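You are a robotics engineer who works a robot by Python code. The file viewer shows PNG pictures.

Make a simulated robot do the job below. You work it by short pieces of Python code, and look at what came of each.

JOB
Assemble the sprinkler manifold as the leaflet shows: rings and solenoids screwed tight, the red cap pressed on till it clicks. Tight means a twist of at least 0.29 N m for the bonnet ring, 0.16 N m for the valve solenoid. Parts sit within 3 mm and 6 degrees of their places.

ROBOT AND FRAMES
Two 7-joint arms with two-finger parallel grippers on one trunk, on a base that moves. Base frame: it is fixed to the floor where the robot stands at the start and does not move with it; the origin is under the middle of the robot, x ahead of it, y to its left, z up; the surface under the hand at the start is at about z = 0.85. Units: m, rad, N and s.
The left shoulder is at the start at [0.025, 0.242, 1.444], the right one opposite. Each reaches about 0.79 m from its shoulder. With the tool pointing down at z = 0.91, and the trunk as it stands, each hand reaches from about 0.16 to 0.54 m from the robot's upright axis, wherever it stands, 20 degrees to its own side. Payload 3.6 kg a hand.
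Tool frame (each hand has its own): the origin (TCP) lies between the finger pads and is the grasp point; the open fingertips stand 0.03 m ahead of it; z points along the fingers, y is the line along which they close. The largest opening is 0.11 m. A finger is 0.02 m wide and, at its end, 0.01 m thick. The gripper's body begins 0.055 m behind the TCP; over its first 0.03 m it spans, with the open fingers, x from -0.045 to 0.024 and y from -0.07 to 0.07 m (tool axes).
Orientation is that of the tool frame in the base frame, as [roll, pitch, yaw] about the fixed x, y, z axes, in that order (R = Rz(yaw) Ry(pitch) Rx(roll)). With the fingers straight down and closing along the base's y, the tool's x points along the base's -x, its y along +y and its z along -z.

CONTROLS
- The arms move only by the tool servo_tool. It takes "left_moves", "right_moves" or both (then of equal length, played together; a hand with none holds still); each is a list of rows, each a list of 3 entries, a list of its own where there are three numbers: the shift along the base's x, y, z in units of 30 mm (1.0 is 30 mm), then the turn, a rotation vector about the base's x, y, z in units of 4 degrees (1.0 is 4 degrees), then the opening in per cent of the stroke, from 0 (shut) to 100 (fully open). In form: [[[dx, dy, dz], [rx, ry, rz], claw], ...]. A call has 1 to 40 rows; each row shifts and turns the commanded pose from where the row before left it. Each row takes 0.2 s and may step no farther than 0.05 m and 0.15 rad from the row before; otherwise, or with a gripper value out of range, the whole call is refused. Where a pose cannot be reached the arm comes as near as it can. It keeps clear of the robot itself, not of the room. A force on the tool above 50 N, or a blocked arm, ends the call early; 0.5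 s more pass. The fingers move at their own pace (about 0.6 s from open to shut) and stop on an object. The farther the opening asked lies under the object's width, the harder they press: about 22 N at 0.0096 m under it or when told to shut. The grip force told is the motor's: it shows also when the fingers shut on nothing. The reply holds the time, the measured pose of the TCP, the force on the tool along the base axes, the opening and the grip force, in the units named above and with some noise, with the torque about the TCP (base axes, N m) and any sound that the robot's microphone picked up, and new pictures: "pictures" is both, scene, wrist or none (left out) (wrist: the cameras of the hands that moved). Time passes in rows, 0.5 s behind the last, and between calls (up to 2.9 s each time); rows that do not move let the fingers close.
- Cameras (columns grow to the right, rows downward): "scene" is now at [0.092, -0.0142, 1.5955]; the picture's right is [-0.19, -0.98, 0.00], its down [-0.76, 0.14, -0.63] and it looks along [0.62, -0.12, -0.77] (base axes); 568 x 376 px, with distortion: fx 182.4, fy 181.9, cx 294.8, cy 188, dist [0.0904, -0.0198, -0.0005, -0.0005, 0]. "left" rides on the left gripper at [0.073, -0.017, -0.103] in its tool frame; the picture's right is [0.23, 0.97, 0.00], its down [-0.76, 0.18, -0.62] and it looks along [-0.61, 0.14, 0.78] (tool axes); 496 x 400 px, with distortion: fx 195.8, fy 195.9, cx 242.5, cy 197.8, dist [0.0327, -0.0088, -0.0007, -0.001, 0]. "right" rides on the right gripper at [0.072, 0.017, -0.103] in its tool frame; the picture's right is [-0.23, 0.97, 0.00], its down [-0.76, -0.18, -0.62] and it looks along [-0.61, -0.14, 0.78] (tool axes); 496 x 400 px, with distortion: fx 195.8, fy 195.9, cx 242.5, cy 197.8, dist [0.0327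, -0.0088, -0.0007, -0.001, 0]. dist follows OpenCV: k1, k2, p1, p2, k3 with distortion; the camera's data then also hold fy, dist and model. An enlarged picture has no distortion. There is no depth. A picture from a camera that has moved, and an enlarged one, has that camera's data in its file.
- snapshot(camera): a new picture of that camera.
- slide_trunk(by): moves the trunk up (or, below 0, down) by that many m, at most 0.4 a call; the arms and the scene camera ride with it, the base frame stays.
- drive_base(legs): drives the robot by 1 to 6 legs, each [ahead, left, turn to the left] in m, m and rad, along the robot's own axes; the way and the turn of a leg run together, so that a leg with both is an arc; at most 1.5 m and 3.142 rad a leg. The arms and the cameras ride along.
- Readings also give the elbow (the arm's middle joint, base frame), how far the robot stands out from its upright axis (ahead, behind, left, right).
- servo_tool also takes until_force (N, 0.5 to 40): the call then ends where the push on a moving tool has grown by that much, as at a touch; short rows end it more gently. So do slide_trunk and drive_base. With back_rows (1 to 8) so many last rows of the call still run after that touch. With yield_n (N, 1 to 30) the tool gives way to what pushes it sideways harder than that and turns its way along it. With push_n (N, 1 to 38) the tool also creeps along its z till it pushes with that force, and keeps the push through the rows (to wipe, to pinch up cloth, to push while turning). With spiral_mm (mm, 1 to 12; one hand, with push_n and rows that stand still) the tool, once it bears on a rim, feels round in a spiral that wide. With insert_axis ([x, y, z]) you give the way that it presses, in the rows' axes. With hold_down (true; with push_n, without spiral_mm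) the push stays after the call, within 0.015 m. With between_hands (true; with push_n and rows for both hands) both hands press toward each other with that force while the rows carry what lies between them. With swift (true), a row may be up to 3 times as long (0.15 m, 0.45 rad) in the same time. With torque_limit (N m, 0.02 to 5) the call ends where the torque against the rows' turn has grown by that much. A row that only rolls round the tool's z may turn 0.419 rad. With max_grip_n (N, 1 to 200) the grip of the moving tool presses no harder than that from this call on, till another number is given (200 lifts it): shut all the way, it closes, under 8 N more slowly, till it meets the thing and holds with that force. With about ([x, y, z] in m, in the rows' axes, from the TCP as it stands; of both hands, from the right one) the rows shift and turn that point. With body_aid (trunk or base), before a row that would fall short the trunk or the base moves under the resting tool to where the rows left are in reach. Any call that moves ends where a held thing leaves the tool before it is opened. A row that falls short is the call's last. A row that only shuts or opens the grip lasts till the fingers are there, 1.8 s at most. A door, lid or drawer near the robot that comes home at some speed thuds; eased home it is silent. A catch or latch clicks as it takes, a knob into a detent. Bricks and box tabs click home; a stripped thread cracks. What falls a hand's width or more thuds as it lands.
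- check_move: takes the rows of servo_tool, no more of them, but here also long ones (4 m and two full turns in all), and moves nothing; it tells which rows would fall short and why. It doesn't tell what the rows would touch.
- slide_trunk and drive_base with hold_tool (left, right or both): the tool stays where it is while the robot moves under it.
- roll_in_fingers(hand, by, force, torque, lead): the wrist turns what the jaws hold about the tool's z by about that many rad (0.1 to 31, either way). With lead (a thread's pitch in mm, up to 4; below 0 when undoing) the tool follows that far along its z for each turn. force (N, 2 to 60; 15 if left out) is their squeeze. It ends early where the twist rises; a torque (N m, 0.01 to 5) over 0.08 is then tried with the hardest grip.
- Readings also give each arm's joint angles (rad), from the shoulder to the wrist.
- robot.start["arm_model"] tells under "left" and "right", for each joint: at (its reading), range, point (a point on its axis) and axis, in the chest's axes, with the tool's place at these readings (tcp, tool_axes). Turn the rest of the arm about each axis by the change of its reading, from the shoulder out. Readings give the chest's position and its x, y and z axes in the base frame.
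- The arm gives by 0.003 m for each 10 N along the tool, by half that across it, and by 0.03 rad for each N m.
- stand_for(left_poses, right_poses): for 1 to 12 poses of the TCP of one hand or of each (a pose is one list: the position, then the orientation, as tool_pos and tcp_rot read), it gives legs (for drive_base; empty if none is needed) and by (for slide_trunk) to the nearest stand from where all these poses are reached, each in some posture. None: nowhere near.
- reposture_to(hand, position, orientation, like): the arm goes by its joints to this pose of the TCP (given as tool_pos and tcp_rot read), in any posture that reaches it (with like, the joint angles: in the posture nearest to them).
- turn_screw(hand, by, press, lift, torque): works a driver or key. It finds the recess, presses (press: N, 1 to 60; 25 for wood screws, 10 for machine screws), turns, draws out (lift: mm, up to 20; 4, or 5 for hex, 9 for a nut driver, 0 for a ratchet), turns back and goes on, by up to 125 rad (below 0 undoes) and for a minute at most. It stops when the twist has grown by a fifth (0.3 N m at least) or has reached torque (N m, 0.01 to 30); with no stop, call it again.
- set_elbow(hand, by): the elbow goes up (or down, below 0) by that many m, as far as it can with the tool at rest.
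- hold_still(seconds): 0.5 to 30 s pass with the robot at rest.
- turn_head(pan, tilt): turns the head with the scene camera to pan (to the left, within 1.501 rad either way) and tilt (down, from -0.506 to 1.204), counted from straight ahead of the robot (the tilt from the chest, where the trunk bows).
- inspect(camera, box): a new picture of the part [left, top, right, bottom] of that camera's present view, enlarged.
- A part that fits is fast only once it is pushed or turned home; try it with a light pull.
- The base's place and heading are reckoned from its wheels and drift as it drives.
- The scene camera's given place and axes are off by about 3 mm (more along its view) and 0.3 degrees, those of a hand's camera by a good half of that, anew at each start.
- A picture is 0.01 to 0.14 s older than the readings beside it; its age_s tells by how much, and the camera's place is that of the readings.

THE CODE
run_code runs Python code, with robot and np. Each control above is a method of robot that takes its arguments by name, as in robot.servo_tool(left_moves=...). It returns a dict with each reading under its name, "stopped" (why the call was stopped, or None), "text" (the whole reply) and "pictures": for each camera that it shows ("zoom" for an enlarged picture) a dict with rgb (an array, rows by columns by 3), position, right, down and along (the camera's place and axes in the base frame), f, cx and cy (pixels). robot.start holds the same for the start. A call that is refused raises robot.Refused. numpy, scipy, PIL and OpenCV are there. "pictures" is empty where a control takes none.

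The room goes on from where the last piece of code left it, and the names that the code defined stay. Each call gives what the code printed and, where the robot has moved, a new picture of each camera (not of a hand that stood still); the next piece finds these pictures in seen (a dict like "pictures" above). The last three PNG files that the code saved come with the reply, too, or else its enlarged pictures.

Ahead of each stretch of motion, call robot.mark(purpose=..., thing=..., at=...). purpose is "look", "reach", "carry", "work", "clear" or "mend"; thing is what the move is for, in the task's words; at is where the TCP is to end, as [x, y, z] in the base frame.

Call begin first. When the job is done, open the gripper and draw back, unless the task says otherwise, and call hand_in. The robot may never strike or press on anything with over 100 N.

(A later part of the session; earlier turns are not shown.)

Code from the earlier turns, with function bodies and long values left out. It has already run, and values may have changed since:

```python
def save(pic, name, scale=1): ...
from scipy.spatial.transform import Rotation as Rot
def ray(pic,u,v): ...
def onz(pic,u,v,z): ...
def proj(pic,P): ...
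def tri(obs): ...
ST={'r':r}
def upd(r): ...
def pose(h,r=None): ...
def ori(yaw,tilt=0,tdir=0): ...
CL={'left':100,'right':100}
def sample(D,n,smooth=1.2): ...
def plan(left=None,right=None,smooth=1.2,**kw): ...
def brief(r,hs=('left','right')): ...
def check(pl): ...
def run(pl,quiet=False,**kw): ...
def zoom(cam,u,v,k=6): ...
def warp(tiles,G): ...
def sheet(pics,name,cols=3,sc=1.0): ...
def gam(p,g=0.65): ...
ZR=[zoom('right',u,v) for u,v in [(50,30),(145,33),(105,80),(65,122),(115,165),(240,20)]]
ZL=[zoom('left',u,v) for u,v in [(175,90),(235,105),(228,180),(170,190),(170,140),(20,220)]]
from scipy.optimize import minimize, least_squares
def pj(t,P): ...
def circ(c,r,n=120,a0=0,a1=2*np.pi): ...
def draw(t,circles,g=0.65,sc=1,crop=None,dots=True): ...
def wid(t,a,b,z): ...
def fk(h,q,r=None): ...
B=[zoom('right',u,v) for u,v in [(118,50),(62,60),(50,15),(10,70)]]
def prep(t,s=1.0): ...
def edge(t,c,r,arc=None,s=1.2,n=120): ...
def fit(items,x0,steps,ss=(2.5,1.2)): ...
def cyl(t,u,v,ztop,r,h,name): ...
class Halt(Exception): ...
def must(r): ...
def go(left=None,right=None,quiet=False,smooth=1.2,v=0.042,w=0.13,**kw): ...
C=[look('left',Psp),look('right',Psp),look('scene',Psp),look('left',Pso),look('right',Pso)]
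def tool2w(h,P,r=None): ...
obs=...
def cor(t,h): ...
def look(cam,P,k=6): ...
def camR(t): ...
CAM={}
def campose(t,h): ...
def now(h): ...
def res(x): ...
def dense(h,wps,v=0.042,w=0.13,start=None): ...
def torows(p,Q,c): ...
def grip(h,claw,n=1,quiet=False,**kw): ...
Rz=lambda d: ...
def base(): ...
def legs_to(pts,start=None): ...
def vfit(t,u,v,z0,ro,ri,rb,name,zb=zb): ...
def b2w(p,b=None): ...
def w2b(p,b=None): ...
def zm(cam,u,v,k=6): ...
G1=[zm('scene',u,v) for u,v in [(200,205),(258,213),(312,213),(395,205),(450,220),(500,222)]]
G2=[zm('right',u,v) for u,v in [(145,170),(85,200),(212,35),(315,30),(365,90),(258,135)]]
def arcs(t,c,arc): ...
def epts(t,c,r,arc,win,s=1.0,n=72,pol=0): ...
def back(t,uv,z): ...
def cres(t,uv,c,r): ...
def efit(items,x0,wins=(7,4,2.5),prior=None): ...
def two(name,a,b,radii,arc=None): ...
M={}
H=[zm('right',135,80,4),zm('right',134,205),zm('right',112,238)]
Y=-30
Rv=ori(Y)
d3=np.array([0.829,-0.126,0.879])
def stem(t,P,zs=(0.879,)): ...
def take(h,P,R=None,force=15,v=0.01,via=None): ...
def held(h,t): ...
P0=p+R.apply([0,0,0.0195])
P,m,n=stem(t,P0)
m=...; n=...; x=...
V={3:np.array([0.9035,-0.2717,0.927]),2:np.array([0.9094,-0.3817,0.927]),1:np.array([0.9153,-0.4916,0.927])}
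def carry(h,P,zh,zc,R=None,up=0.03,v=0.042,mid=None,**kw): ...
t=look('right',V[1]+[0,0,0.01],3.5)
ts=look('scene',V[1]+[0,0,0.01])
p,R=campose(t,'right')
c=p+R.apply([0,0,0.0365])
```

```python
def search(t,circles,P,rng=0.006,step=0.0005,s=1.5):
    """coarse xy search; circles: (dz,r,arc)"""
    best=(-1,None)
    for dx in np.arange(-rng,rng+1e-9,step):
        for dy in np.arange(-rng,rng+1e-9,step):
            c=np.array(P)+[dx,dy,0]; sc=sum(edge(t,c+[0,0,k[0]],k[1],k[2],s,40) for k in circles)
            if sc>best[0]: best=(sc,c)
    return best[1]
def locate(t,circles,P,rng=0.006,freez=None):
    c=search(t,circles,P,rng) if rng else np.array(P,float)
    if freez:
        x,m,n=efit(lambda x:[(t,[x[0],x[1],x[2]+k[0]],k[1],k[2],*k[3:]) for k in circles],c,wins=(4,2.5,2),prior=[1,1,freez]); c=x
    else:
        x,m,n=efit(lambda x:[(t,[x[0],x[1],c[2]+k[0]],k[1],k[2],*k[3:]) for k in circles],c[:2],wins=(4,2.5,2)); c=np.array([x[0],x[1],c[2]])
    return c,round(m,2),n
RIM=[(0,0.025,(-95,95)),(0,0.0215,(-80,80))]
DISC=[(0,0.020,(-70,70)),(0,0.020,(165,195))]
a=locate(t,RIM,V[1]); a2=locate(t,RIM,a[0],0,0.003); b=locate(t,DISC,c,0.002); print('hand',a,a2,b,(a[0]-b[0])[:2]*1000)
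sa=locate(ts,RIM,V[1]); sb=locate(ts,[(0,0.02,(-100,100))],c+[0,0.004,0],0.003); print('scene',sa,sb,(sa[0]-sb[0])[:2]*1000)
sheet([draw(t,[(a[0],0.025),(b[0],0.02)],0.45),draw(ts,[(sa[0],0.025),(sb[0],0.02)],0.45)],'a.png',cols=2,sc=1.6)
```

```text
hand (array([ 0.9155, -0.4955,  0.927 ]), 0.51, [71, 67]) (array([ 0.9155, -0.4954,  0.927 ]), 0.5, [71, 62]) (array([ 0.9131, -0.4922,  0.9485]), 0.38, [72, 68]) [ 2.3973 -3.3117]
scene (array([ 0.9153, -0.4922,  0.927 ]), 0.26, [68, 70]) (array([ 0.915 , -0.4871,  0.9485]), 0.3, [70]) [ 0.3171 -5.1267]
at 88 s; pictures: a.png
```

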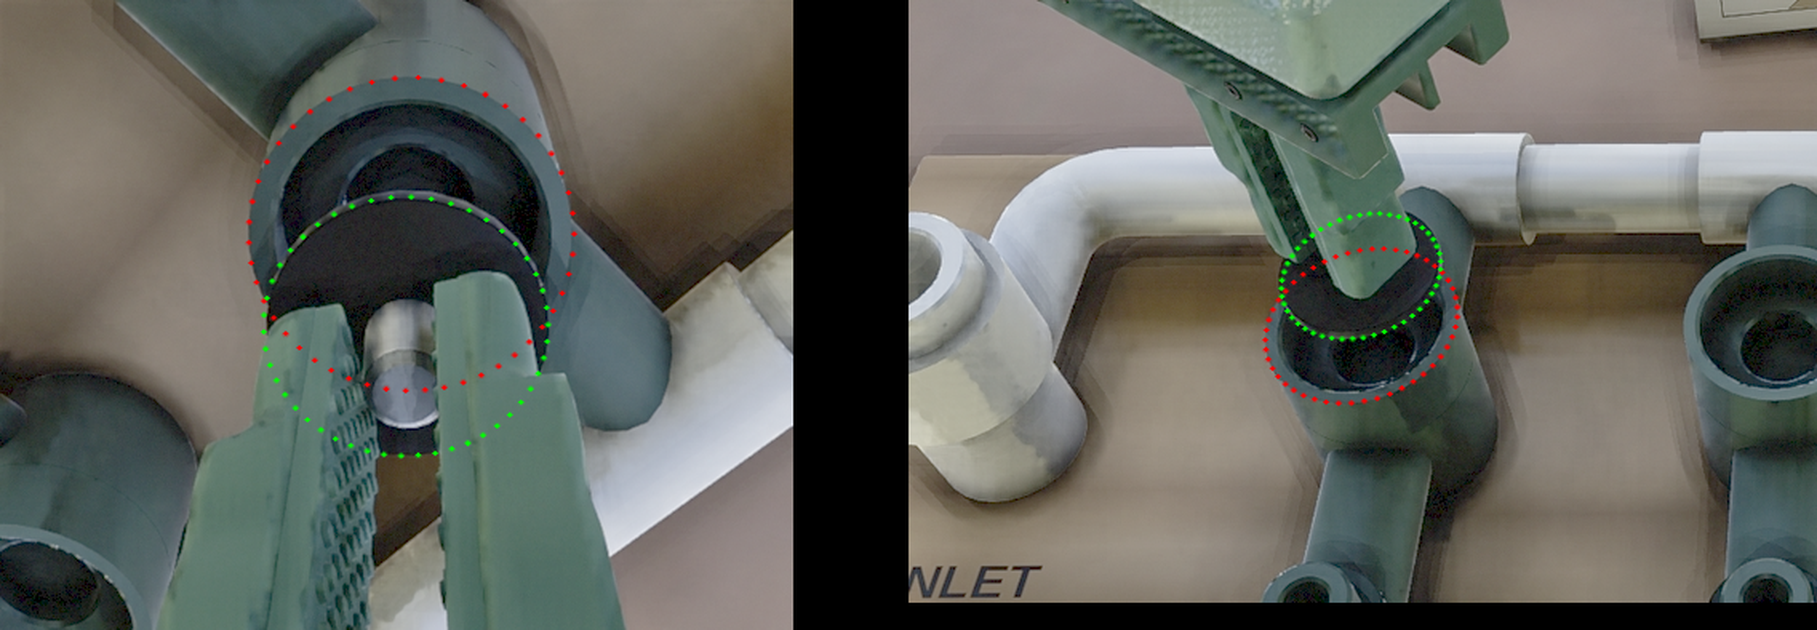

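```python
def lower(h,dxy,zend,force=3,first=0.006,v=0.005,R=None,**kw):
    p,R0=now(h); P=p+[dxy[0],dxy[1],0]
    r=go(**{h:[([P[0],P[1],p[2]-first],R,None,0.004),([P[0],P[1],zend],R,None,v)]},until_force=force,smooth=0.3,quiet=True,**kw)
    p2,R2=now(h); print('touch' if r['stopped'] else 'NO touch',p2,'aim',P[:2],'read',r[h+'_tool_pos'],'F',r[h+'_force'],'M',r[h+'_moment'],'w',r[h+'_grip_width'])
    ex=[l for l in r['text'].split('\n') if not l.startswith(('clock','left','right','trunk','robot x','stands','chest','head pan','stop'))]
    if ex or 'leant' in r['text']: print(r['text'])
    return r
r=lower('right',[0.0024,-0.0035],0.948)
t=look('right',V[1],4); ts=look('scene',V[1])
sheet([gam(x,0.45) for x in (t,ts)],'a.png',cols=2,sc=1.6)
```

```text
touch [ 0.9183 -0.4956  0.9687] aim [ 0.9154 -0.4955] read [0.9189, -0.4961, 0.9678] F [0.0, 0.5, 0.3] M [-0.02, -0.01, 0.03] w 0.0108
at 90 s; pictures: scene, right, a.png
```

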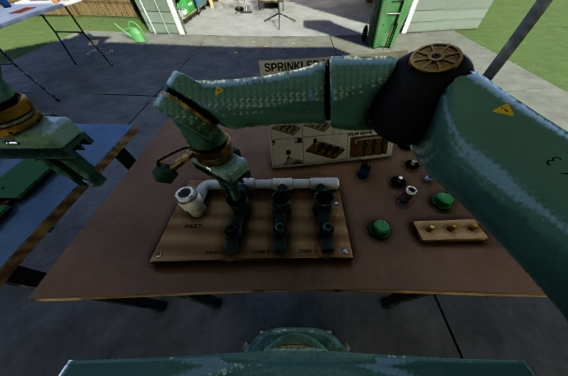

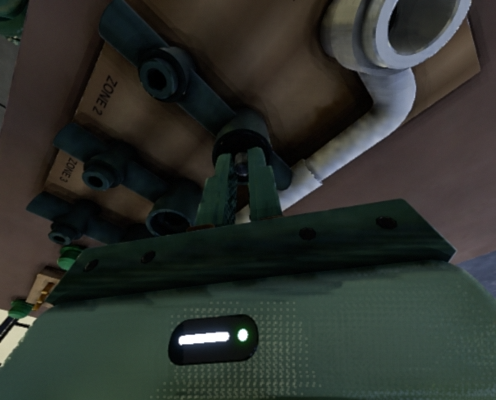

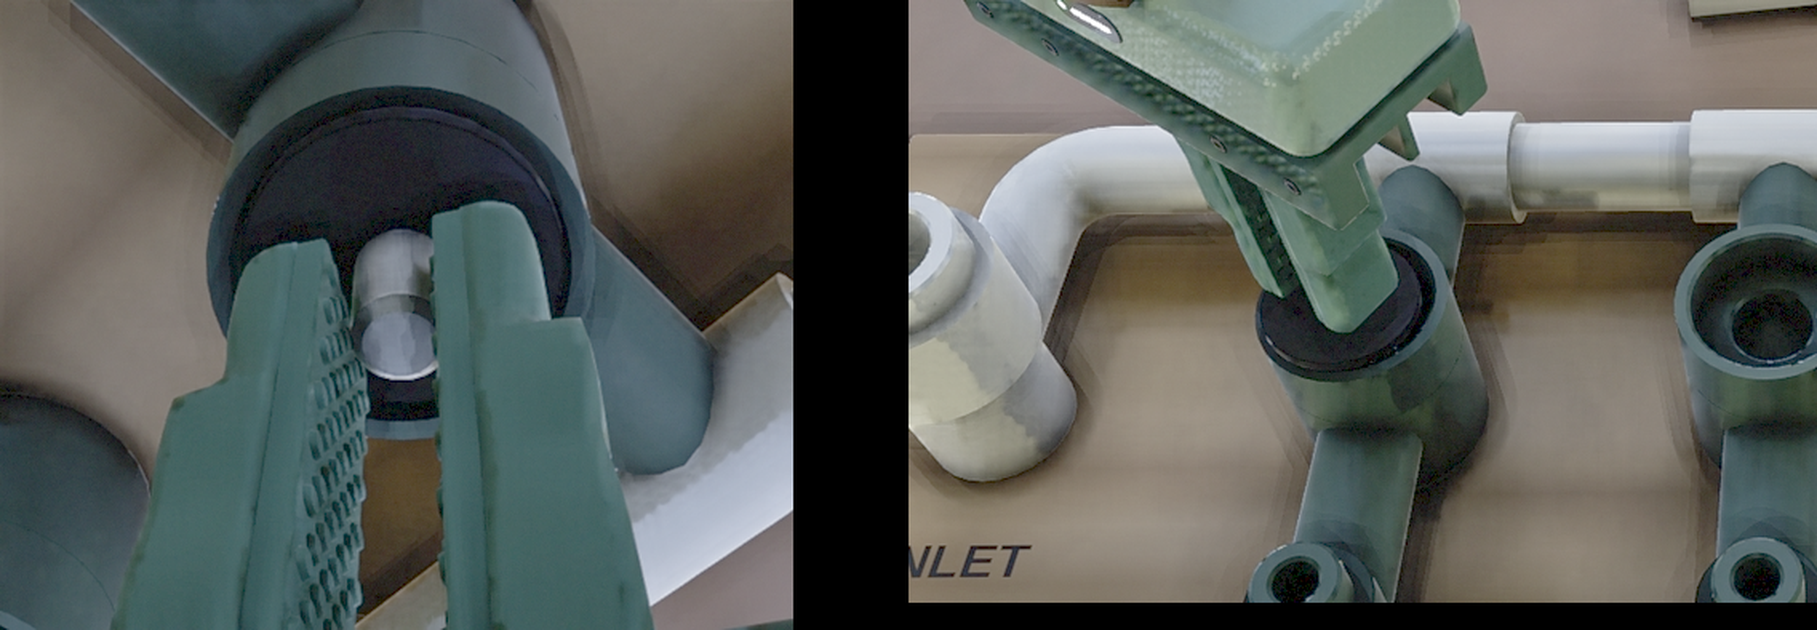

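```python
p,R=campose(t,'right'); c=p+R.apply([0,0,0.0365])
a=locate(t,[(0,0.025,(-95,95)),(0,0.025,(170,190))],[0.9155,-0.4955,0.927]); b=locate(t,DISC,c,0.001); print('hand',a,b,(a[0]-b[0])[:2]*1000)
sa=locate(ts,[(0,0.025,None)],V[1],0.003); sb=locate(ts,[(0,0.02,(-100,100))],c+[0,0.004,0],0.003); print('scene',sa,sb,(sa[0]-sb[0])[:2]*1000)
sheet([draw(t,[(a[0],0.025),(b[0],0.02)],0.45),draw(ts,[(sa[0],0.025),(sb[0],0.02)],0.45)],'a.png',cols=2,sc=1.6)
print(now('right')[0]); brief(ST['r'],['right'])
```

```text
hand (array([ 0.9159, -0.4936,  0.927 ]), 0.25, [72, 72]) (array([ 0.9176, -0.4942,  0.9322]), 0.48, [54, 72]) [-1.6794  0.5917]
scene (array([ 0.9153, -0.4922,  0.927 ]), 0.24, [64]) (array([ 0.9204, -0.489 ,  0.9322]), 0.41, [60]) [-5.0555 -3.231 ]
[ 0.9183 -0.4956  0.9687]
STOPPED stopped in row 7 (right hand): the force on the tool changed by as much as was asked; the commanded pose now lies on the row's line, as far along as the tool got
right [ 0.9189 -0.4961  0.9678] yaw -29.8 z [ 0.005  0.    -1.   ] F [0.0, 0.5, 0.3] M [-0.02, -0.01, 0.03] w 0.0108 gf 14.3 
   q [1.902, -0.271, -1.761, 1.225, -1.852, 1.684, -1.623] elb [0.9652, -0.2154, 1.1975]
t 90.3 base [1.336, -0.3268, -3.093] chest [1.2805, -0.3291, 1.1612] out [0.49, 0.292, 0.607, 0.307] ["right joints allow a turn about the tool's z of: [5.061, -1.396]", 'stops so far: 1', "stopped in row 7 (right hand): the force on the tool changed by as much as was asked; the commanded pose now lies on the row's line, as far along as the tool got"]
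at 90 s; pictures: a.png
```

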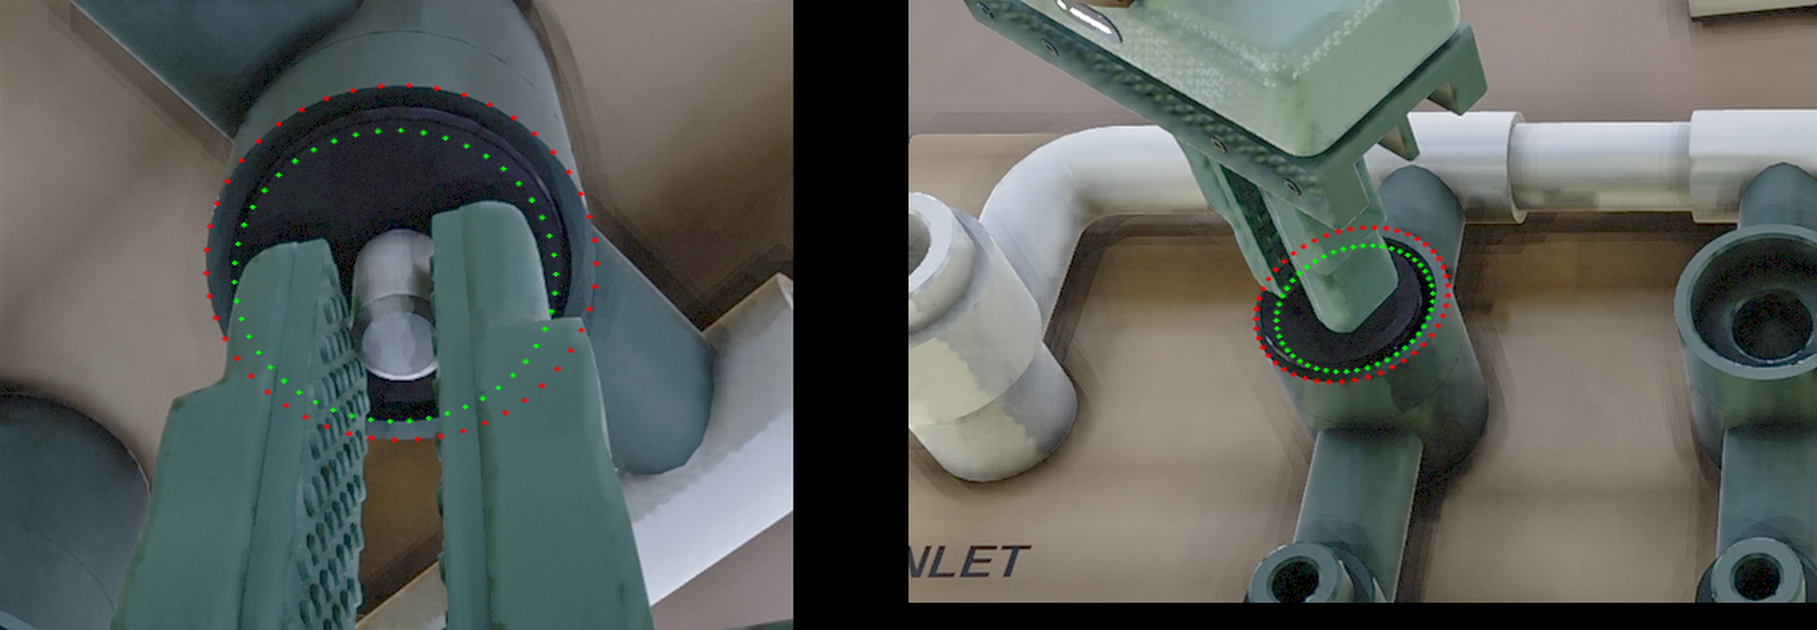

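```python
OBS={}
for k in ('v3','v2','h','d3s','p1','p2'):
    OBS[k]=[(tt,uv) for tt,uv in M[k][1]]
# stem top from the second right view
x,m,n=efit(lambda x:[(H[0],[x[0],x[1],0.8775],0.006,(70,290),-1)],onz(H[0],196,275,0.8775)[:2],wins=(10,5,3)); print(x,m,n)
OBS['d3s'].append((H[0],pj(H[0],[x[0],x[1],0.8775])[0]))
OBS['v1']=[(ts,pj(ts,sa[0])[0]),(t,pj(t,a[0])[0])]
t_touch=t
for k in OBS:
    for tt,uv in OBS[k]:
        if tt['cam']!='scene':
            p,R=campose(tt,tt['cam']); p2,R2=pose(tt['cam'],tt['r']); print(k,tt['cam'],np.round((p-p2)*1000,1),np.round((R*R2.inv()).as_rotvec()*1000,1))
```

```text
[ 0.8282 -0.129 ] 0.25735984651771926 [72]
v3 right [ 0.6 -0.6 -0.5] [ 1.  -4.2 -1.1]
v2 right [ 0.6 -0.6 -0.5] [ 1.  -4.2 -1.1]
h left [ 1.6 -0.3 -1.9] [-1.  -1.9  2.4]
d3s right [ 0.6 -0.6 -0.5] [ 1.  -4.2 -1.1]
d3s right [-1.9  0.2  2.2] [-0.3  1.2 -0.6]
p1 right [ 0.6 -0.6 -0.5] [ 1.  -4.2 -1.1]
p2 right [ 0.6 -0.6 -0.5] [ 1.  -4.2 -1.1]
v1 right [-0.6  0.5  0.9] [ 0.5  2.3 -1.5]
at 90 s; pictures: none, as the robot has not moved
```

```python
def rd(h,p,e): return {h+'_tool_pos':p,h+'_tcp_rot':e}
for tt in ZL: tt['r']=rd('left',[0.47,0.162,1.1425],[3.14,0,-3.14])
for tt in ZR: tt['r']=rd('right',[0.6196,-0.281,1.2686],[3.126,-0.175,0.092])
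for i in (0,3): C[i]['r']=ST['left',1][1]
for i in (1,4): C[i]['r']=ST['left',1][1]
OBS['n_ring']=[(ZR[4],(158,285)),(ZL[1],(279,232))]
OBS['n_red']=[(ZR[3],(200,106)),(ZL[2],(208,299))]
OBS['n_stem']=[(ZR[2],(290,301)),(ZL[3],(204,174))]
OBS['n_spr2']=[(ZR[2],(165,122)),(ZL[3],(270,293))]
OBS['n_spr']=[(C[0],(258,207)),(C[1],(269,211))]
OBS['n_sol']=[(C[3],(244,242)),(C[4],(261,238))]
def raw(tt):
    if 'raw' not in tt: tt['raw']=(np.array(tt.get('pos0',tt['position'])),camR(tt))
    return tt['raw']
def toolpose(tt,hyp):
    h=tt['cam']
    if hyp==1: return pose(h,tt['r'])
    p,R=raw(tt); R=R*CAM[h][1].inv(); return p-R.apply(CAM[h][0]),R
def campj(tt,X,P,hyp):
    h=tt['cam']; x=X[{'left':0,'right':6,'scene':12}[h]:][:6]
    if h=='scene':
        p,R=raw(tt); p=p+R.apply(x[:3]); R=R*Rot.from_rotvec(x[3:])
    else:
        pt,Rt=toolpose(tt,hyp); p=pt+Rt.apply(CAM[h][0]+x[:3]); R=Rt*CAM[h][1]*Rot.from_rotvec(x[3:])
    c=R.inv().apply(P-p); return np.array([c[0]/c[2]*tt['f']+tt['cx'],c[1]/c[2]*tt['f']+tt['cy']]),c[2]
def BA(hyp,verbose=True):
    keys=list(OBS); P0=np.concatenate([tri([(tt,*uv) for tt,uv in OBS[k]])[0] for k in keys])
    def f(X,show=False):
        o=[]
        for i,k in enumerate(keys):
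            e=[]
            for tt,uv in OBS[k]:
                q,d=campj(tt,X,X[21+3*i:24+3*i],hyp); e+=list((q-uv)*d/tt['f']*1000)
            if show: print(k,X[21+3*i:24+3*i],np.round(e,1))
            o+=list(np.array(e)/0.7)
        for h in ('left','right'):
            for sy in (-1,1):
                tt,rr=ST[h,sy]; tt['cam']=h; tt['r']=rr; w=rr[h+'_grip_width']/2; p,R=toolpose(tt,hyp)
                for sx,uv in zip((1,-1),obs[h,sy]):
                    q,d=campj(tt,X,p+R.apply([sx*(0.01+X[18]),sy*(w+X[19]),0.03+X[20]]),hyp); o+=list((q-((np.array(uv)+0.5)/1.6-0.5))*d/tt['f']*1000/0.4)
        sg=np.r_[[.002]*3,[.004]*3,[.002]*3,[.004]*3,[.003]*3,[.005]*3,[.001]*3]
        return np.r_[o,X[:21]/sg]
    s=least_squares(f,np.r_[np.zeros(21),P0],x_scale=1e-3)
    print('hyp',hyp,'cost',s.cost,np.round(s.x[:21]*1000,1))
    if verbose: f(s.x,True)
    return s.x
X1=BA(1);X2=BA(2)
```

```text
hyp 1 cost 10.221664580221443 [ 0.7 -1.1  1.1  0.2 -2.4  5.5 -3.9 -0.1  0.9 -0.7 -0.7 -5.2 -0.7  1.3  2.7 -2.1 -3.2  3.  -0.3  0.8 -0.6]
v3 [ 0.9052 -0.2742  0.9257] [ 0.  0. -0.  0.]
v2 [ 0.9112 -0.3838  0.9262] [ 0.2  0.2 -0.2  0.1]
h [ 0.9225 -0.6084  0.9494] [ 0.  -0.2  0.1 -0.2]
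d3s [ 0.8292 -0.128   0.8745] [-0.3  0.1  0.4  0.2  0.2  0.3]
p1 [ 0.9507 -0.0136  0.883 ] [ 0.1 -0.  -0.1 -0. ]
p2 [0.9456 0.0366 0.8828] [-0.  0.  0.  0.]
v1 [ 0.9164 -0.4938  0.9257] [ 0.  -0.1 -0.  -0.1]
n_ring [0.4987 0.1632 0.8607] [0.4 0.3 0.2 0.6]
n_red [0.6935 0.1596 0.8771] [-0.3 -0.1 -0.2 -0.4]
n_stem [0.6944 0.0232 0.8729] [-0.1 -0.1 -0.1 -0.2]
n_spr2 [0.7576 0.0476 0.8668] [-0.1 -0.  -0.  -0.1]
n_spr [ 0.4878 -0.5181  0.8688] [-0.  -0.4 -0.2  0.3]
n_sol [ 0.5852 -0.5174  0.8895] [ 0.   0.7  0.4 -0.6]
hyp 2 cost 12.261690794929361 [ 1.4 -1.1 -0.1  1.  -3.6  4.3 -3.7 -0.  -0.6  4.  -0.8 -5.3 -0.3  1.6  3.1 -0.6 -3.1 -2.2 -0.1  1.5 -0.2]
v3 [ 0.9045 -0.2738  0.926 ] [ 0.  0. -0.  0.]
v2 [ 0.9106 -0.3834  0.926 ] [ 0.   0.1 -0.1  0. ]
h [ 0.9237 -0.6078  0.9482] [-0.1  0.5 -0.2  0.5]
d3s [ 0.8284 -0.1277  0.8763] [ 0.  -0.   0.1  0.1  0.1 -0. ]
p1 [ 0.9495 -0.0138  0.8852] [-0.  0.  0.  0.]
p2 [0.9443 0.036  0.8854] [-0.2  0.   0.2  0.1]
v1 [ 0.9158 -0.4933  0.925 ] [ 0.2 -0.5 -0.2 -0.5]
n_ring [0.4972 0.1624 0.8636] [0.4 0.3 0.2 0.5]
n_red [0.6914 0.159  0.8796] [-0.2 -0.1 -0.1 -0.3]
n_stem [0.6922 0.023  0.8755] [-0.2 -0.1 -0.1 -0.3]
n_spr2 [0.7554 0.0473 0.8693] [-0.1 -0.1 -0.1 -0.2]
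n_spr [ 0.4866 -0.5182  0.8678] [ 0.  -0.3 -0.2  0.2]
n_sol [ 0.5844 -0.5171  0.8883] [ 0.   0.9  0.4 -0.7]
at 90 s; pictures: none, as the robot has not moved
```

```python
XC=X1.copy()
def cor(t,h):
    t['cam']=h; raw(t); t.setdefault('r',ST['r'])
    x=XC[{'left':0,'right':6,'scene':12}[h]:][:6]
    if h=='scene':
        p,R=t['raw']; p=p+R.apply(x[:3]); R=R*Rot.from_rotvec(x[3:])
    else:
        pt,Rt=pose(h,t['r']); p=pt+Rt.apply(CAM[h][0]+x[:3]); R=Rt*CAM[h][1]*Rot.from_rotvec(x[3:])
    Mx=R.as_matrix(); t['position']=p; t['right'],t['down'],t['along']=Mx[:,0],Mx[:,1],Mx[:,2]
    return t
def now(h): return pose(h)
CMD={h:pose(h) for h in ('left','right')}
CMD['right']=(np.array([0.9178,-0.4952,0.9678]),Rv)
_dense=dense
def dense(h,wps,v=0.042,w=0.13,start=None): return _dense(h,wps,v,w,start or CMD[h])
def track(pl,r):
    for k,rows in pl.items():
        h=k.split('_')[0]; p,R=CMD[h]; path=[p]
        for x in rows:
            p=p+0.03*np.array(x[0]); R=Rot.from_rotvec(np.radians(4)*np.array(x[1]))*R; path.append(p)
        pm,Rm=pose(h,r)
        if r.get('stopped'):
            if 'row\'s line' in r['stopped']:
                path=np.array(path); best=None
                for a_,b_ in zip(path[:-1],path[1:]):
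                    d=b_-a_; s_=np.clip((pm-a_)@d/(d@d+1e-12),0,1); q=a_+s_*d
                    if best is None or np.linalg.norm(q-pm)<np.linalg.norm(best-pm): best=q
                p=best
            else: p,R=pm,Rm
        elif np.linalg.norm(r[h+'_force'])<3:
            p=p+0.25*(pm-p); R=Rot.from_rotvec(0.25*(Rm*R.inv()).as_rotvec())*R
        CMD[h]=(p,R)
def run(pl,quiet=False,**kw):
    n=len(next(iter(pl.values())))
    for i in range(0,n,40):
        q={k:v[i:i+40] for k,v in pl.items()}
        r=upd(robot.servo_tool(**q,**kw)); track(q,r)
        if r.get('stopped'): break
    for k,v in pl.items(): CL[k.split('_')[0]]=v[-1][2]
    if not quiet:
        brief(r,[k.split('_')[0] for k in pl])
        for k in pl: h=k.split('_')[0]; print('   err',np.round((pose(h)[0]-CMD[h][0])*1000,1))
    return r
def resync(*hs):
    for h in hs or ('left','right'): CMD[h]=pose(h)
def lower(h,dxy,zend,force=3,first=0.006,v=0.005,R=None,**kw):
    """dxy: change of the commanded place"""
    p,R0=CMD[h]; P=p+[dxy[0],dxy[1],0]; m0=pose(h)[0]
    r=go(**{h:[([P[0],P[1],p[2]-first],R,None,0.003),([P[0],P[1],zend],R,None,v)]},until_force=force,smooth=0.3,quiet=True,**kw)
    p2,R2=pose(h); print('touch' if r['stopped'] else 'NO touch',p2,'moved',np.round((p2-m0)*1000,1),'err',np.round((p2-CMD[h][0])*1000,1),'F',r[h+'_force'],'M',r[h+'_moment'],'w',r[h+'_grip_width'])
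    ex=[l for l in r['text'].split('\n') if not l.startswith(('clock','left_','right_','left joints','right joints','trunk','robot x','stands','chest','head pan','stop'))]
    if ex: print(ex)
    return r
r=lower('right',[-0.0024,0.0022],0.948,first=-0.0005)
t=look('right',V[1],4); ts=look('scene',V[1])
sheet([gam(x,0.45) for x in (t,ts)],'a.png',cols=2,sc=1.6)
```

```text
touch [ 0.9173 -0.4927  0.9579] moved [-1.6  3.4 -9.9] err [ 1.9  0.3 -0. ] F [0.0, -0.1, -0.4] M [-0.05, -0.05, 0.0] w 0.0108
at 92 s; pictures: scene, right, a.png
```

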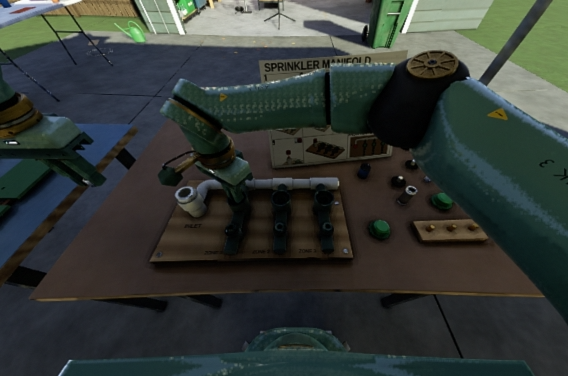

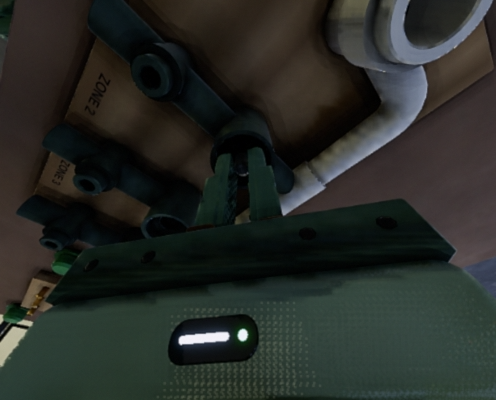

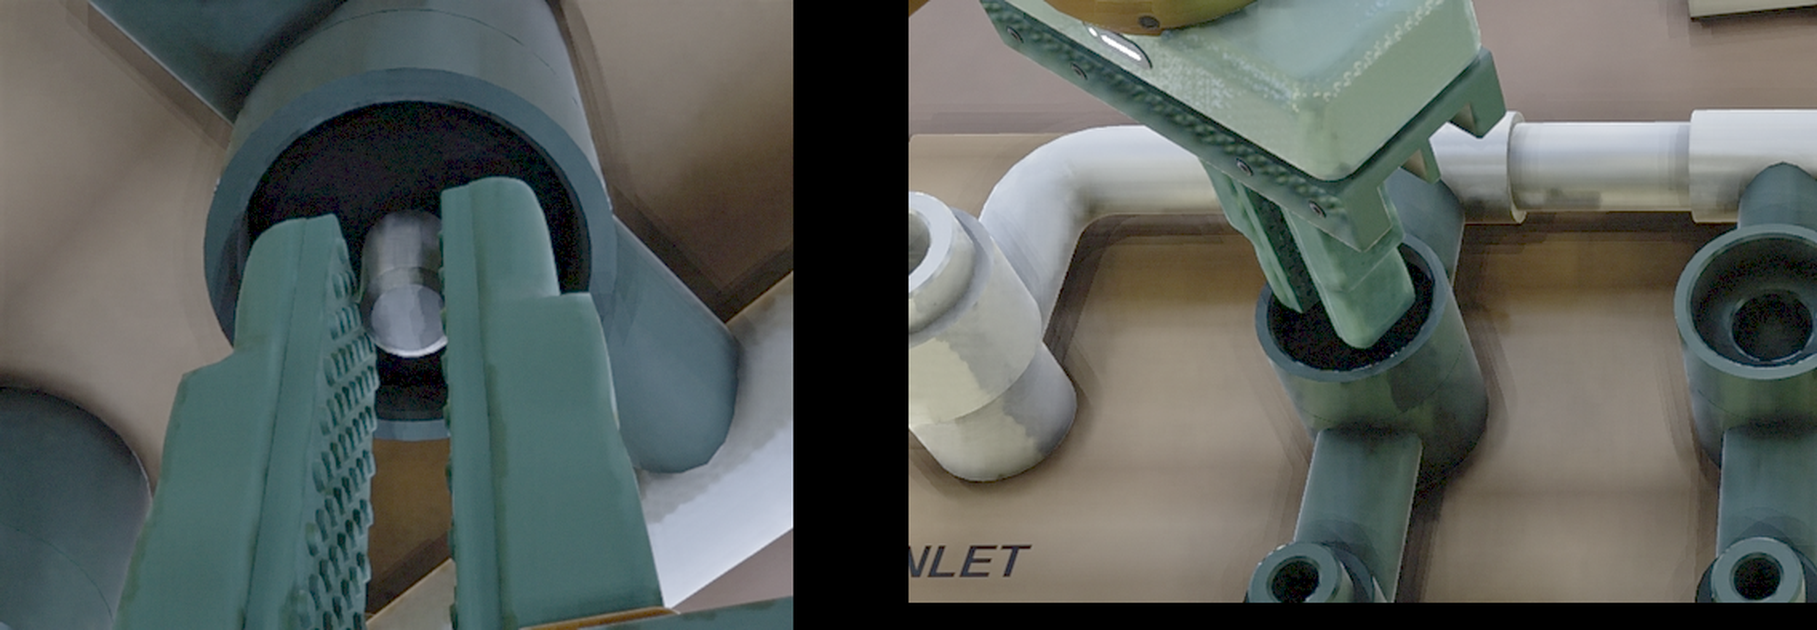

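```python
for tt in G1: cor(tt,'scene')
for tt in G2: cor(tt,'right')
t2=look('right',[0.9112,-0.3838,0.92],4)
OV=[]
for tt,P in ((G2[0],[0.9052,-0.2742,0.9258]),(G1[2],[0.9052,-0.2742,0.9258]),(B[1],None)):
    if P is None:
        if 'raw' in tt: pass
        P=onz(tt,(1096-744)/1.5,300/1.5,0.9258)
    c,m,n=locate(tt,[(0,0.025,None),(0,0.0217,None)],P,0.002)
    im=draw(tt,[(c,0.025),(c-[0,0,0.010],0.0105),(c-[0,0,0.014],0.0105),(c-[0,0,0.010],0.021)],0.35,sc=2.5,crop=(c,330)); OV.append(im)
    OV.append(draw(tt,[],0.35,sc=2.5,crop=(c,330)))
sheet(OV[0::2]+OV[1::2],'a.png',cols=3,sc=0.85)
```

```text
at 92 s; pictures: a.png
```

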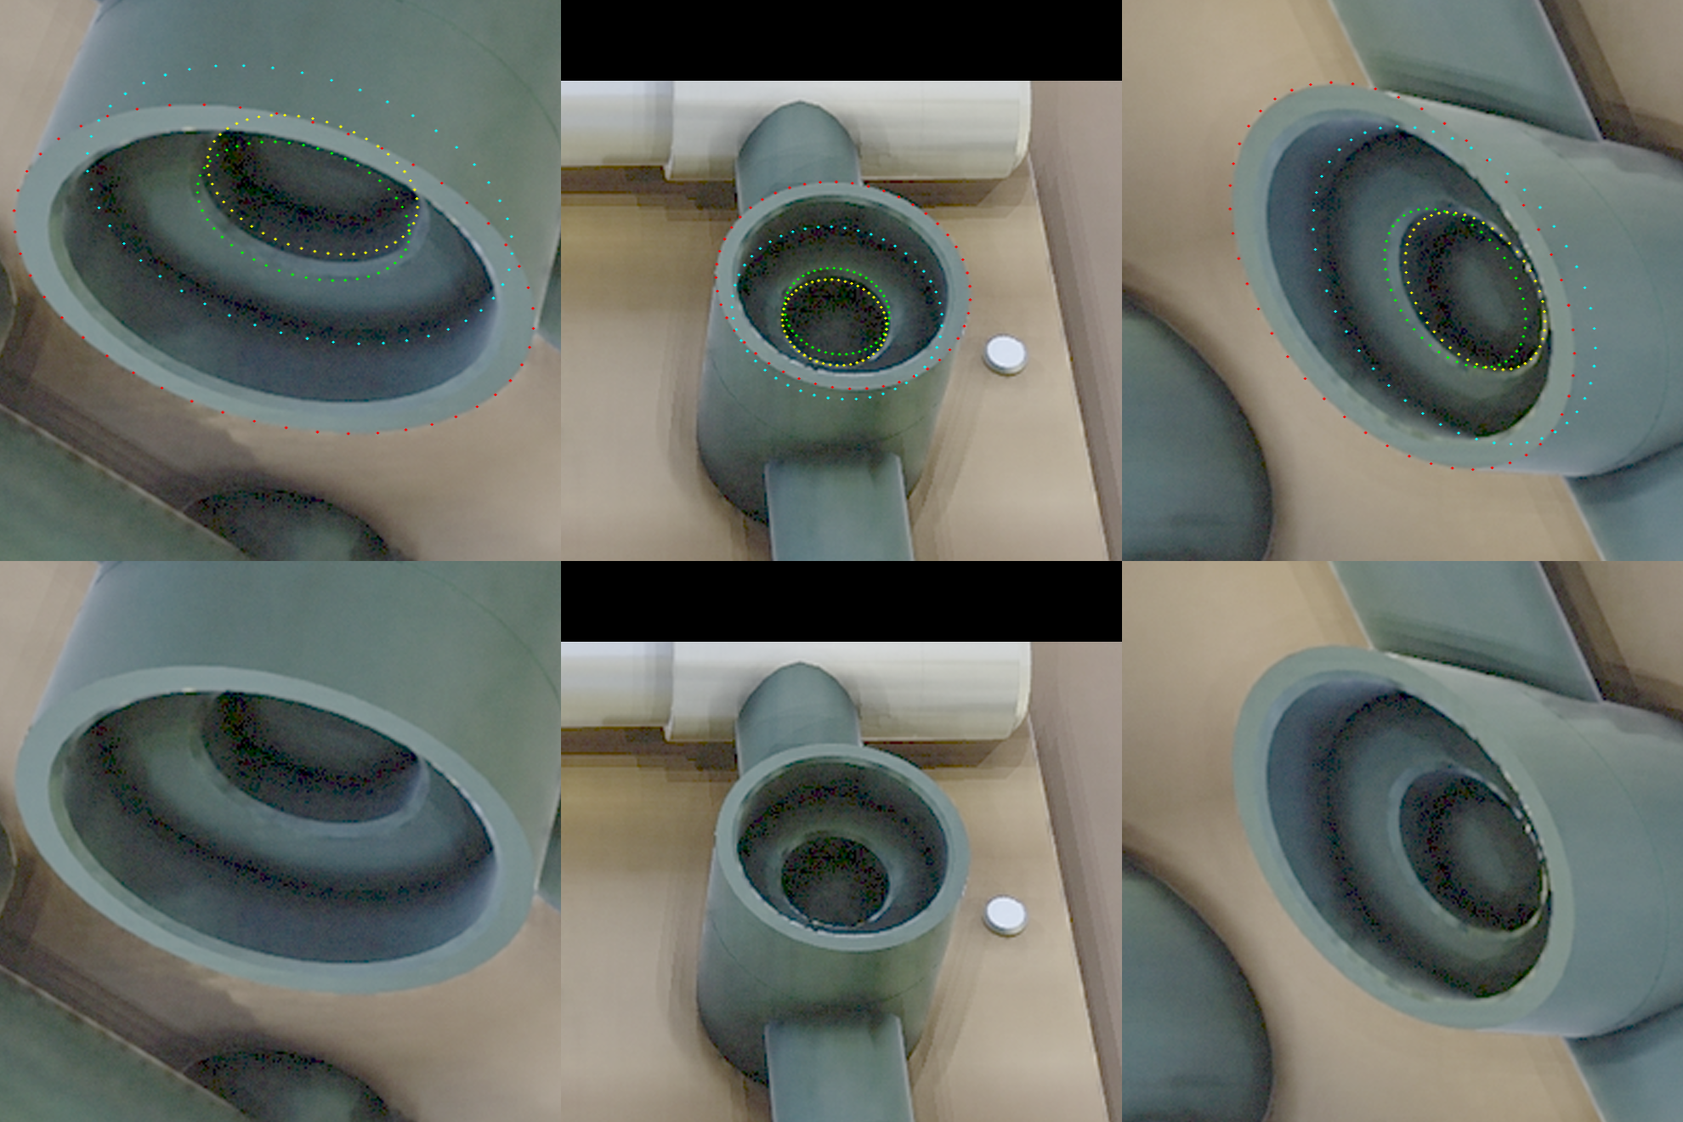

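```python
MAP={}
def sm(name,tt,u,v,z): MAP[name]=onz(tt,u,v,z); print(name,MAP[name])
sm('d2',G1[3],322,26,0.8755); sm('s2',G1[3],483,17,0.868); sm('g3',G1[3],209,311,0.875); sm('g2',G1[4],267,48,0.875); sm('r3',G1[4],455,50,0.868); sm('g1',G1[5],388,263,0.875); sm('p3',G1[4],432,217,0.883)
def leave(h,P,zh,zc,R=None,claw=None,open_to=None,up=0.02,v=0.042,mid=None,**kw):
    """open, rise, travel at zc, sink to hover zh over P"""
    p,R0=CMD[h]; P=np.array(P,float); d=P[:2]-p[:2]; L=np.linalg.norm(d); e=d/L
    wps=[([p[0],p[1],p[2]+up],R0,None,0.015),([*(p[:2]+e*min(0.03,L*0.2)),max(zc,p[2]+up)],R0,None,0.035)]
    if mid: wps+=mid
    wps+=[([*(P[:2]-e*min(0.025,L*0.2)),zc],R,claw,v),([P[0],P[1],max(zh+0.014,zc-0.025)],R,claw,0.03),([P[0],P[1],zh+0.012],R,claw,0.025),([P[0],P[1],zh],R,claw,0.010)]
    pl=plan(**{h:wps})
    if open_to is not None:
        c0=CL[h]; CL[h]=open_to; pl=plan(**{h:wps}); CL[h]=c0
        pl[h+'_moves'].insert(0,[[0,0,0],[0,0,0],open_to])
    tx=robot.check_move(**{k:x[:40] for k,x in pl.items()})['text']
    if 'short' in tx: raise Halt(tx)
    return must(run(pl,**kw))
robot.mark(purpose='reach', thing='diaphragm', at=[MAP['d2'][0],MAP['d2'][1],0.895])
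r=leave('right',MAP['d2'],0.920,0.995,Rv,claw=36,open_to=20)
STEM=[(-0.001,0.006,(70,290),-1),(-0.015,0.020,'far',1)]
t=look('right',MAP['d2']-[0,0,0.012],4); ts=look('scene',V[1])
a=locate(t,STEM,MAP['d2'],0.005,freez=0.002); print(a)
V={1:np.array([0.9164,-0.4938,0.926]),2:np.array([0.9112,-0.3838,0.926]),3:np.array([0.9052,-0.2742,0.926])}
sheet([draw(t,[(a[0]-[0,0,.001],0.006),(a[0]-[0,0,0.015],0.02)],0.5),draw(ts,[(V[1],0.025),(V[1]+[0,0,0.007],0.006)],0.45,sc=2.5,crop=(V[1],200))],'a.png',cols=2,sc=1.6)
```

```text
d2 [ 0.7859 -0.0326  0.8755]
s2 [0.7692 0.0588 0.868 ]
g3 [ 0.9504 -0.1286  0.875 ]
g2 [0.8517 0.0639 0.875 ]
r3 [0.8439 0.1579 0.868 ]
g1 [0.9568 0.1725 0.875 ]
p3 [0.9413 0.0864 0.883 ]
right [ 0.7875 -0.0322  0.9229] yaw -29.6 z [ 0.009 -0.008 -1.   ] F [0.5, 0.0, 0.0] M [-0.01, 0.0, 0.01] w 0.04 gf 0.1 
   q [1.946, 0.867, -2.014, 1.553, -1.866, 1.532, -2.393] elb [1.0174, 0.1222, 1.1903]
t 96.3 base [1.336, -0.3268, -3.093] chest [1.2804, -0.3291, 1.1612] out [0.592, 0.292, 0.607, 0.537] ["right joints allow a turn about the tool's z of: [5.76, -0.524]", 'stops so far: 1']
   err [1.2 0.3 2.2]
(array([ 0.7856, -0.0316,  0.8763]), 0.25, [72, 69])
at 96 s; pictures: scene, right, a.png
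```

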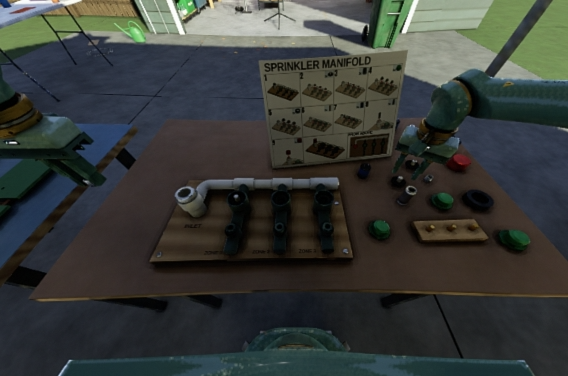

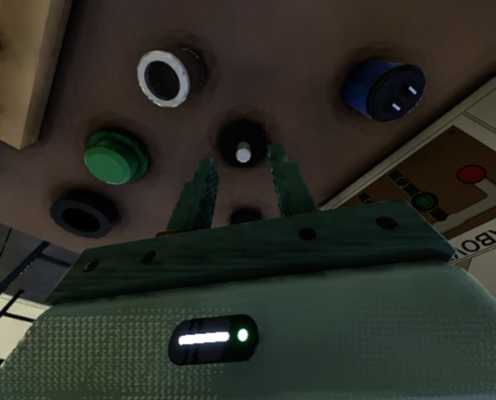

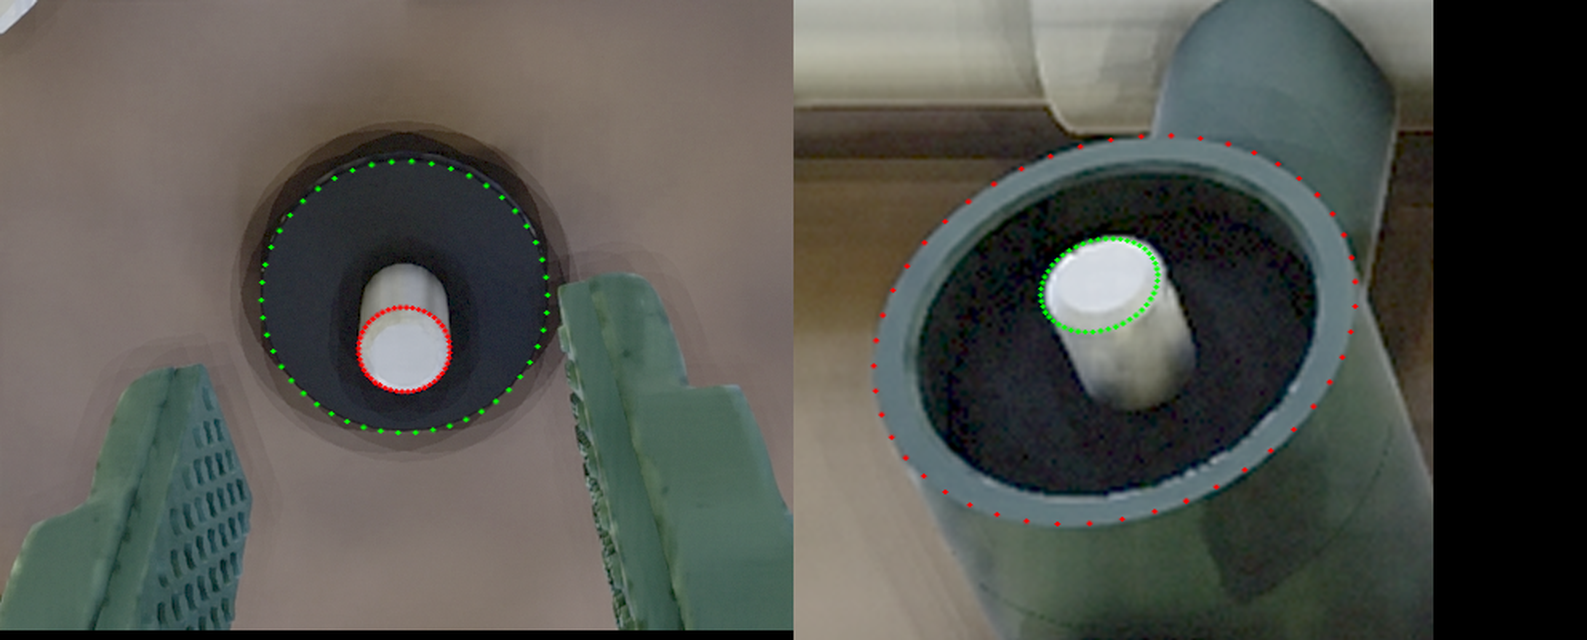

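```python
def err(h): return pose(h)[0]-CMD[h][0]
def take(h,P,R=None,force=15,v=0.01,k=0.6):
    p0,R0=CMD[h]; P=np.array(P,float)-k*err(h)
    mid=[P[0],P[1],p0[2]-min(0.008,0.35*(p0[2]-P[2]))]
    pl=plan(**{h:[(mid,R,None,v),(P,R,None,v)]})
    pl[h+'_moves']+=[[[0,0,0],[0,0,0],CL[h]],[[0,0,0],[0,0,0],0]]
    return must(run(pl,max_grip_n=force))
def carry(h,P,zh,zc,R=None,up=0.03,v=0.042,mid=None,**kw):
    p,R0=CMD[h]; P=np.array(P,float); d=P[:2]-p[:2]; L=np.linalg.norm(d); e=d/L
    wps=[([p[0],p[1],min(p[2]+up,zc)],R0,None,0.02),([*(p[:2]+e*min(0.03,L*0.2)),zc],R0,None,0.035)]
    if mid: wps+=mid
    wps+=[([*(P[:2]-e*min(0.02,L*0.2)),zc],R,None,v),([P[0],P[1],zc-0.005],R,None,0.018),([P[0],P[1],zh],R,None,0.008)]
    return go(**{h:wps},**kw)
take('right',[a[0][0],a[0][1],0.897],Rv)
print('stem in tool',Rv.inv().apply(a[0]-pose('right')[0]))
robot.mark(purpose='carry', thing='diaphragm', at=[V[2][0],V[2][1],0.955])
r=carry('right',V[2],0.980,1.005,Rv)
def align_disc(i):
    t=look('right',V[i]+[0,0,0.01],3.5); ts=look('scene',V[i]+[0,0,0.01])
    p,R=pose('right'); c=p+R.apply([0,0,0.036])
    a=locate(t,RIM,V[i],0.005); b=locate(t,DISC,c,0.002,freez=0.001); d=(a[0]-b[0])[:2]
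    print('hand',a,b,'tool',R.inv().apply(b[0]-p),'offset',d*1000,'err',err('right')*1000)
    sheet([draw(t,[(a[0],0.025),(b[0],0.02)],0.45),draw(ts,[(V[i],0.025),(b[0]+V[i]-a[0],0.02)],0.45)],'a.png',cols=2,sc=1.6)
    return d
d=align_disc(2)
```

```text
right [ 0.7854 -0.0329  0.8957] yaw -29.6 z [ 0.006 -0.004 -1.   ] F [-0.5, 0.0, 0.2] M [0.0, 0.02, -0.03] w 0.0112 gf 14.1 
   q [1.885, 0.852, -2.014, 1.531, -1.878, 1.477, -2.368] elb [1.0151, 0.1167, 1.1773]
t 98.7 base [1.336, -0.3268, -3.093] chest [1.2805, -0.3291, 1.1612] out [0.593, 0.292, 0.607, 0.534] ["right joints allow a turn about the tool's z of: [5.76, -0.524]", 'stops so far: 1']
   err [ 0.4 -0.8  0. ]
stem in tool [-0.0005 -0.0012  0.0194]
right [ 0.9111 -0.3856  0.9801] yaw -29.7 z [ 0.006 -0.002 -1.   ] F [0.2, 0.0, -0.4] M [0.02, 0.01, 0.01] w 0.0112 gf 14.0 
   q [1.957, 0.098, -1.765, 1.655, -1.864, 1.655, -1.559] elb [0.9415, -0.101, 1.2221]
t 102.4 base [1.336, -0.3268, -3.093] chest [1.2805, -0.3293, 1.1612] out [0.492, 0.292, 0.608, 0.307] ["right joints allow a turn about the tool's z of: [5.061, -1.396]", 'stops so far: 1']
   err [-0.1 -1.4  0.1]
hand (array([ 0.9099, -0.3844,  0.926 ]), 0.53, [69, 70]) (array([ 0.9115, -0.3859,  0.946 ]), 0.22, [71, 69]) tool [0.0003 0.0001 0.0341] offset [-1.6357  1.4893] err [-0.075 -1.35   0.075]
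at 102 s; pictures: scene, right, a.png
```

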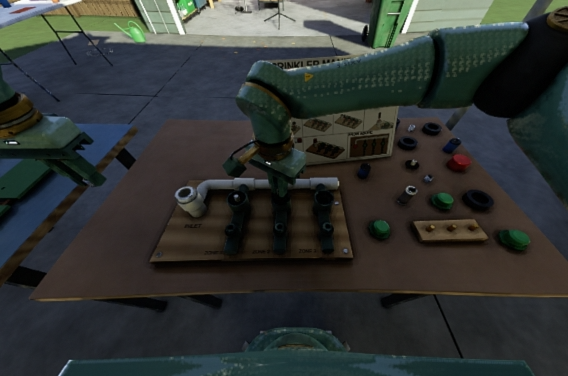

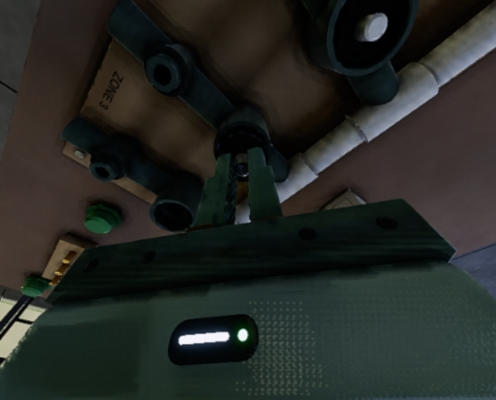

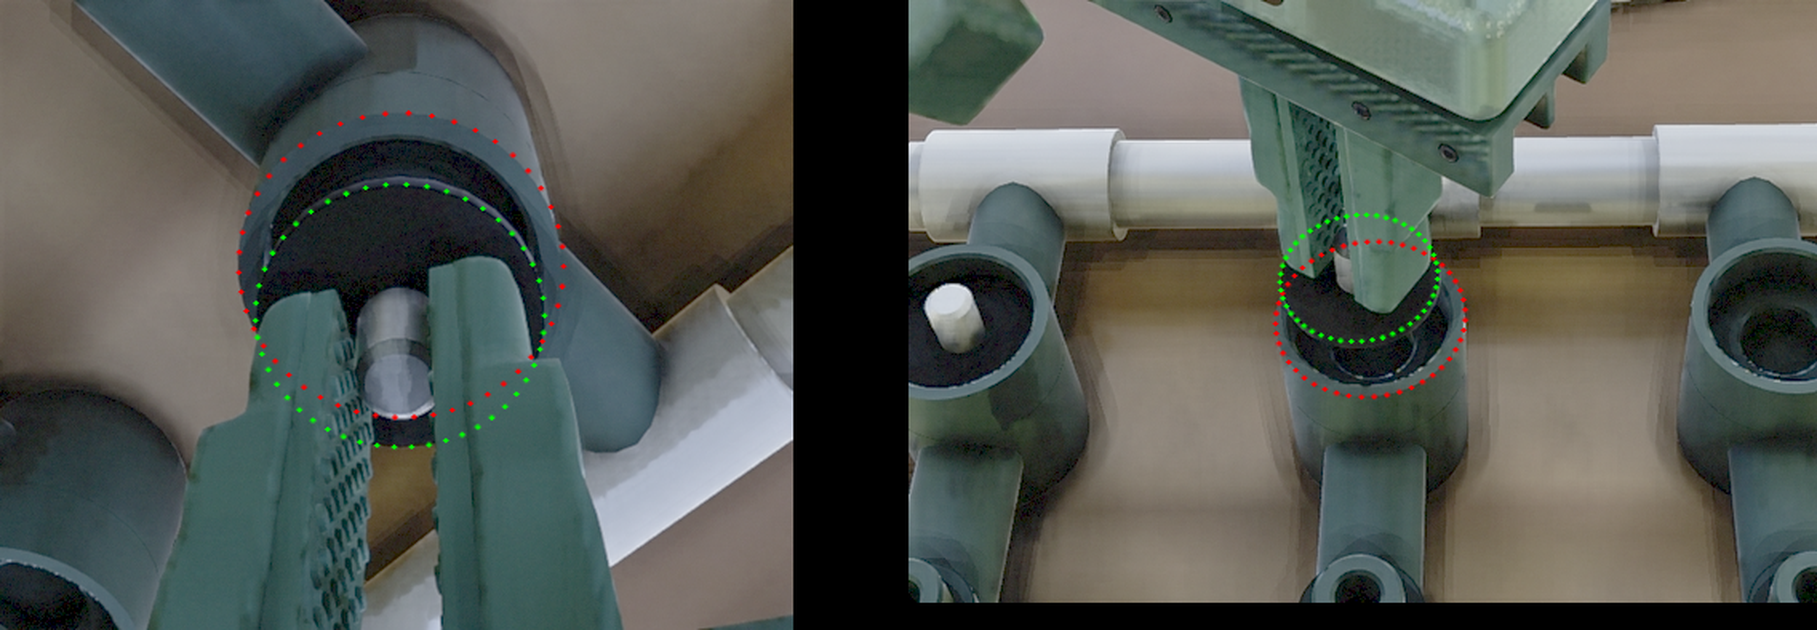

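```python
r=lower('right',d+0.4*err('right')[:2],0.948)
ts=look('scene',V[2]); t=look('right',V[2],4)
sheet([gam(x,0.45) for x in (t,ts)],'a.png',cols=2,sc=1.3)
```

```text
touch [ 0.9112 -0.3828  0.9545] moved [  0.1   2.8 -25.6] err [ 1.7  0.5 -0. ] F [1.0, 0.6, 1.5] M [0.02, -0.01, -0.01] w 0.0112
at 105 s; pictures: scene, right, a.png
```

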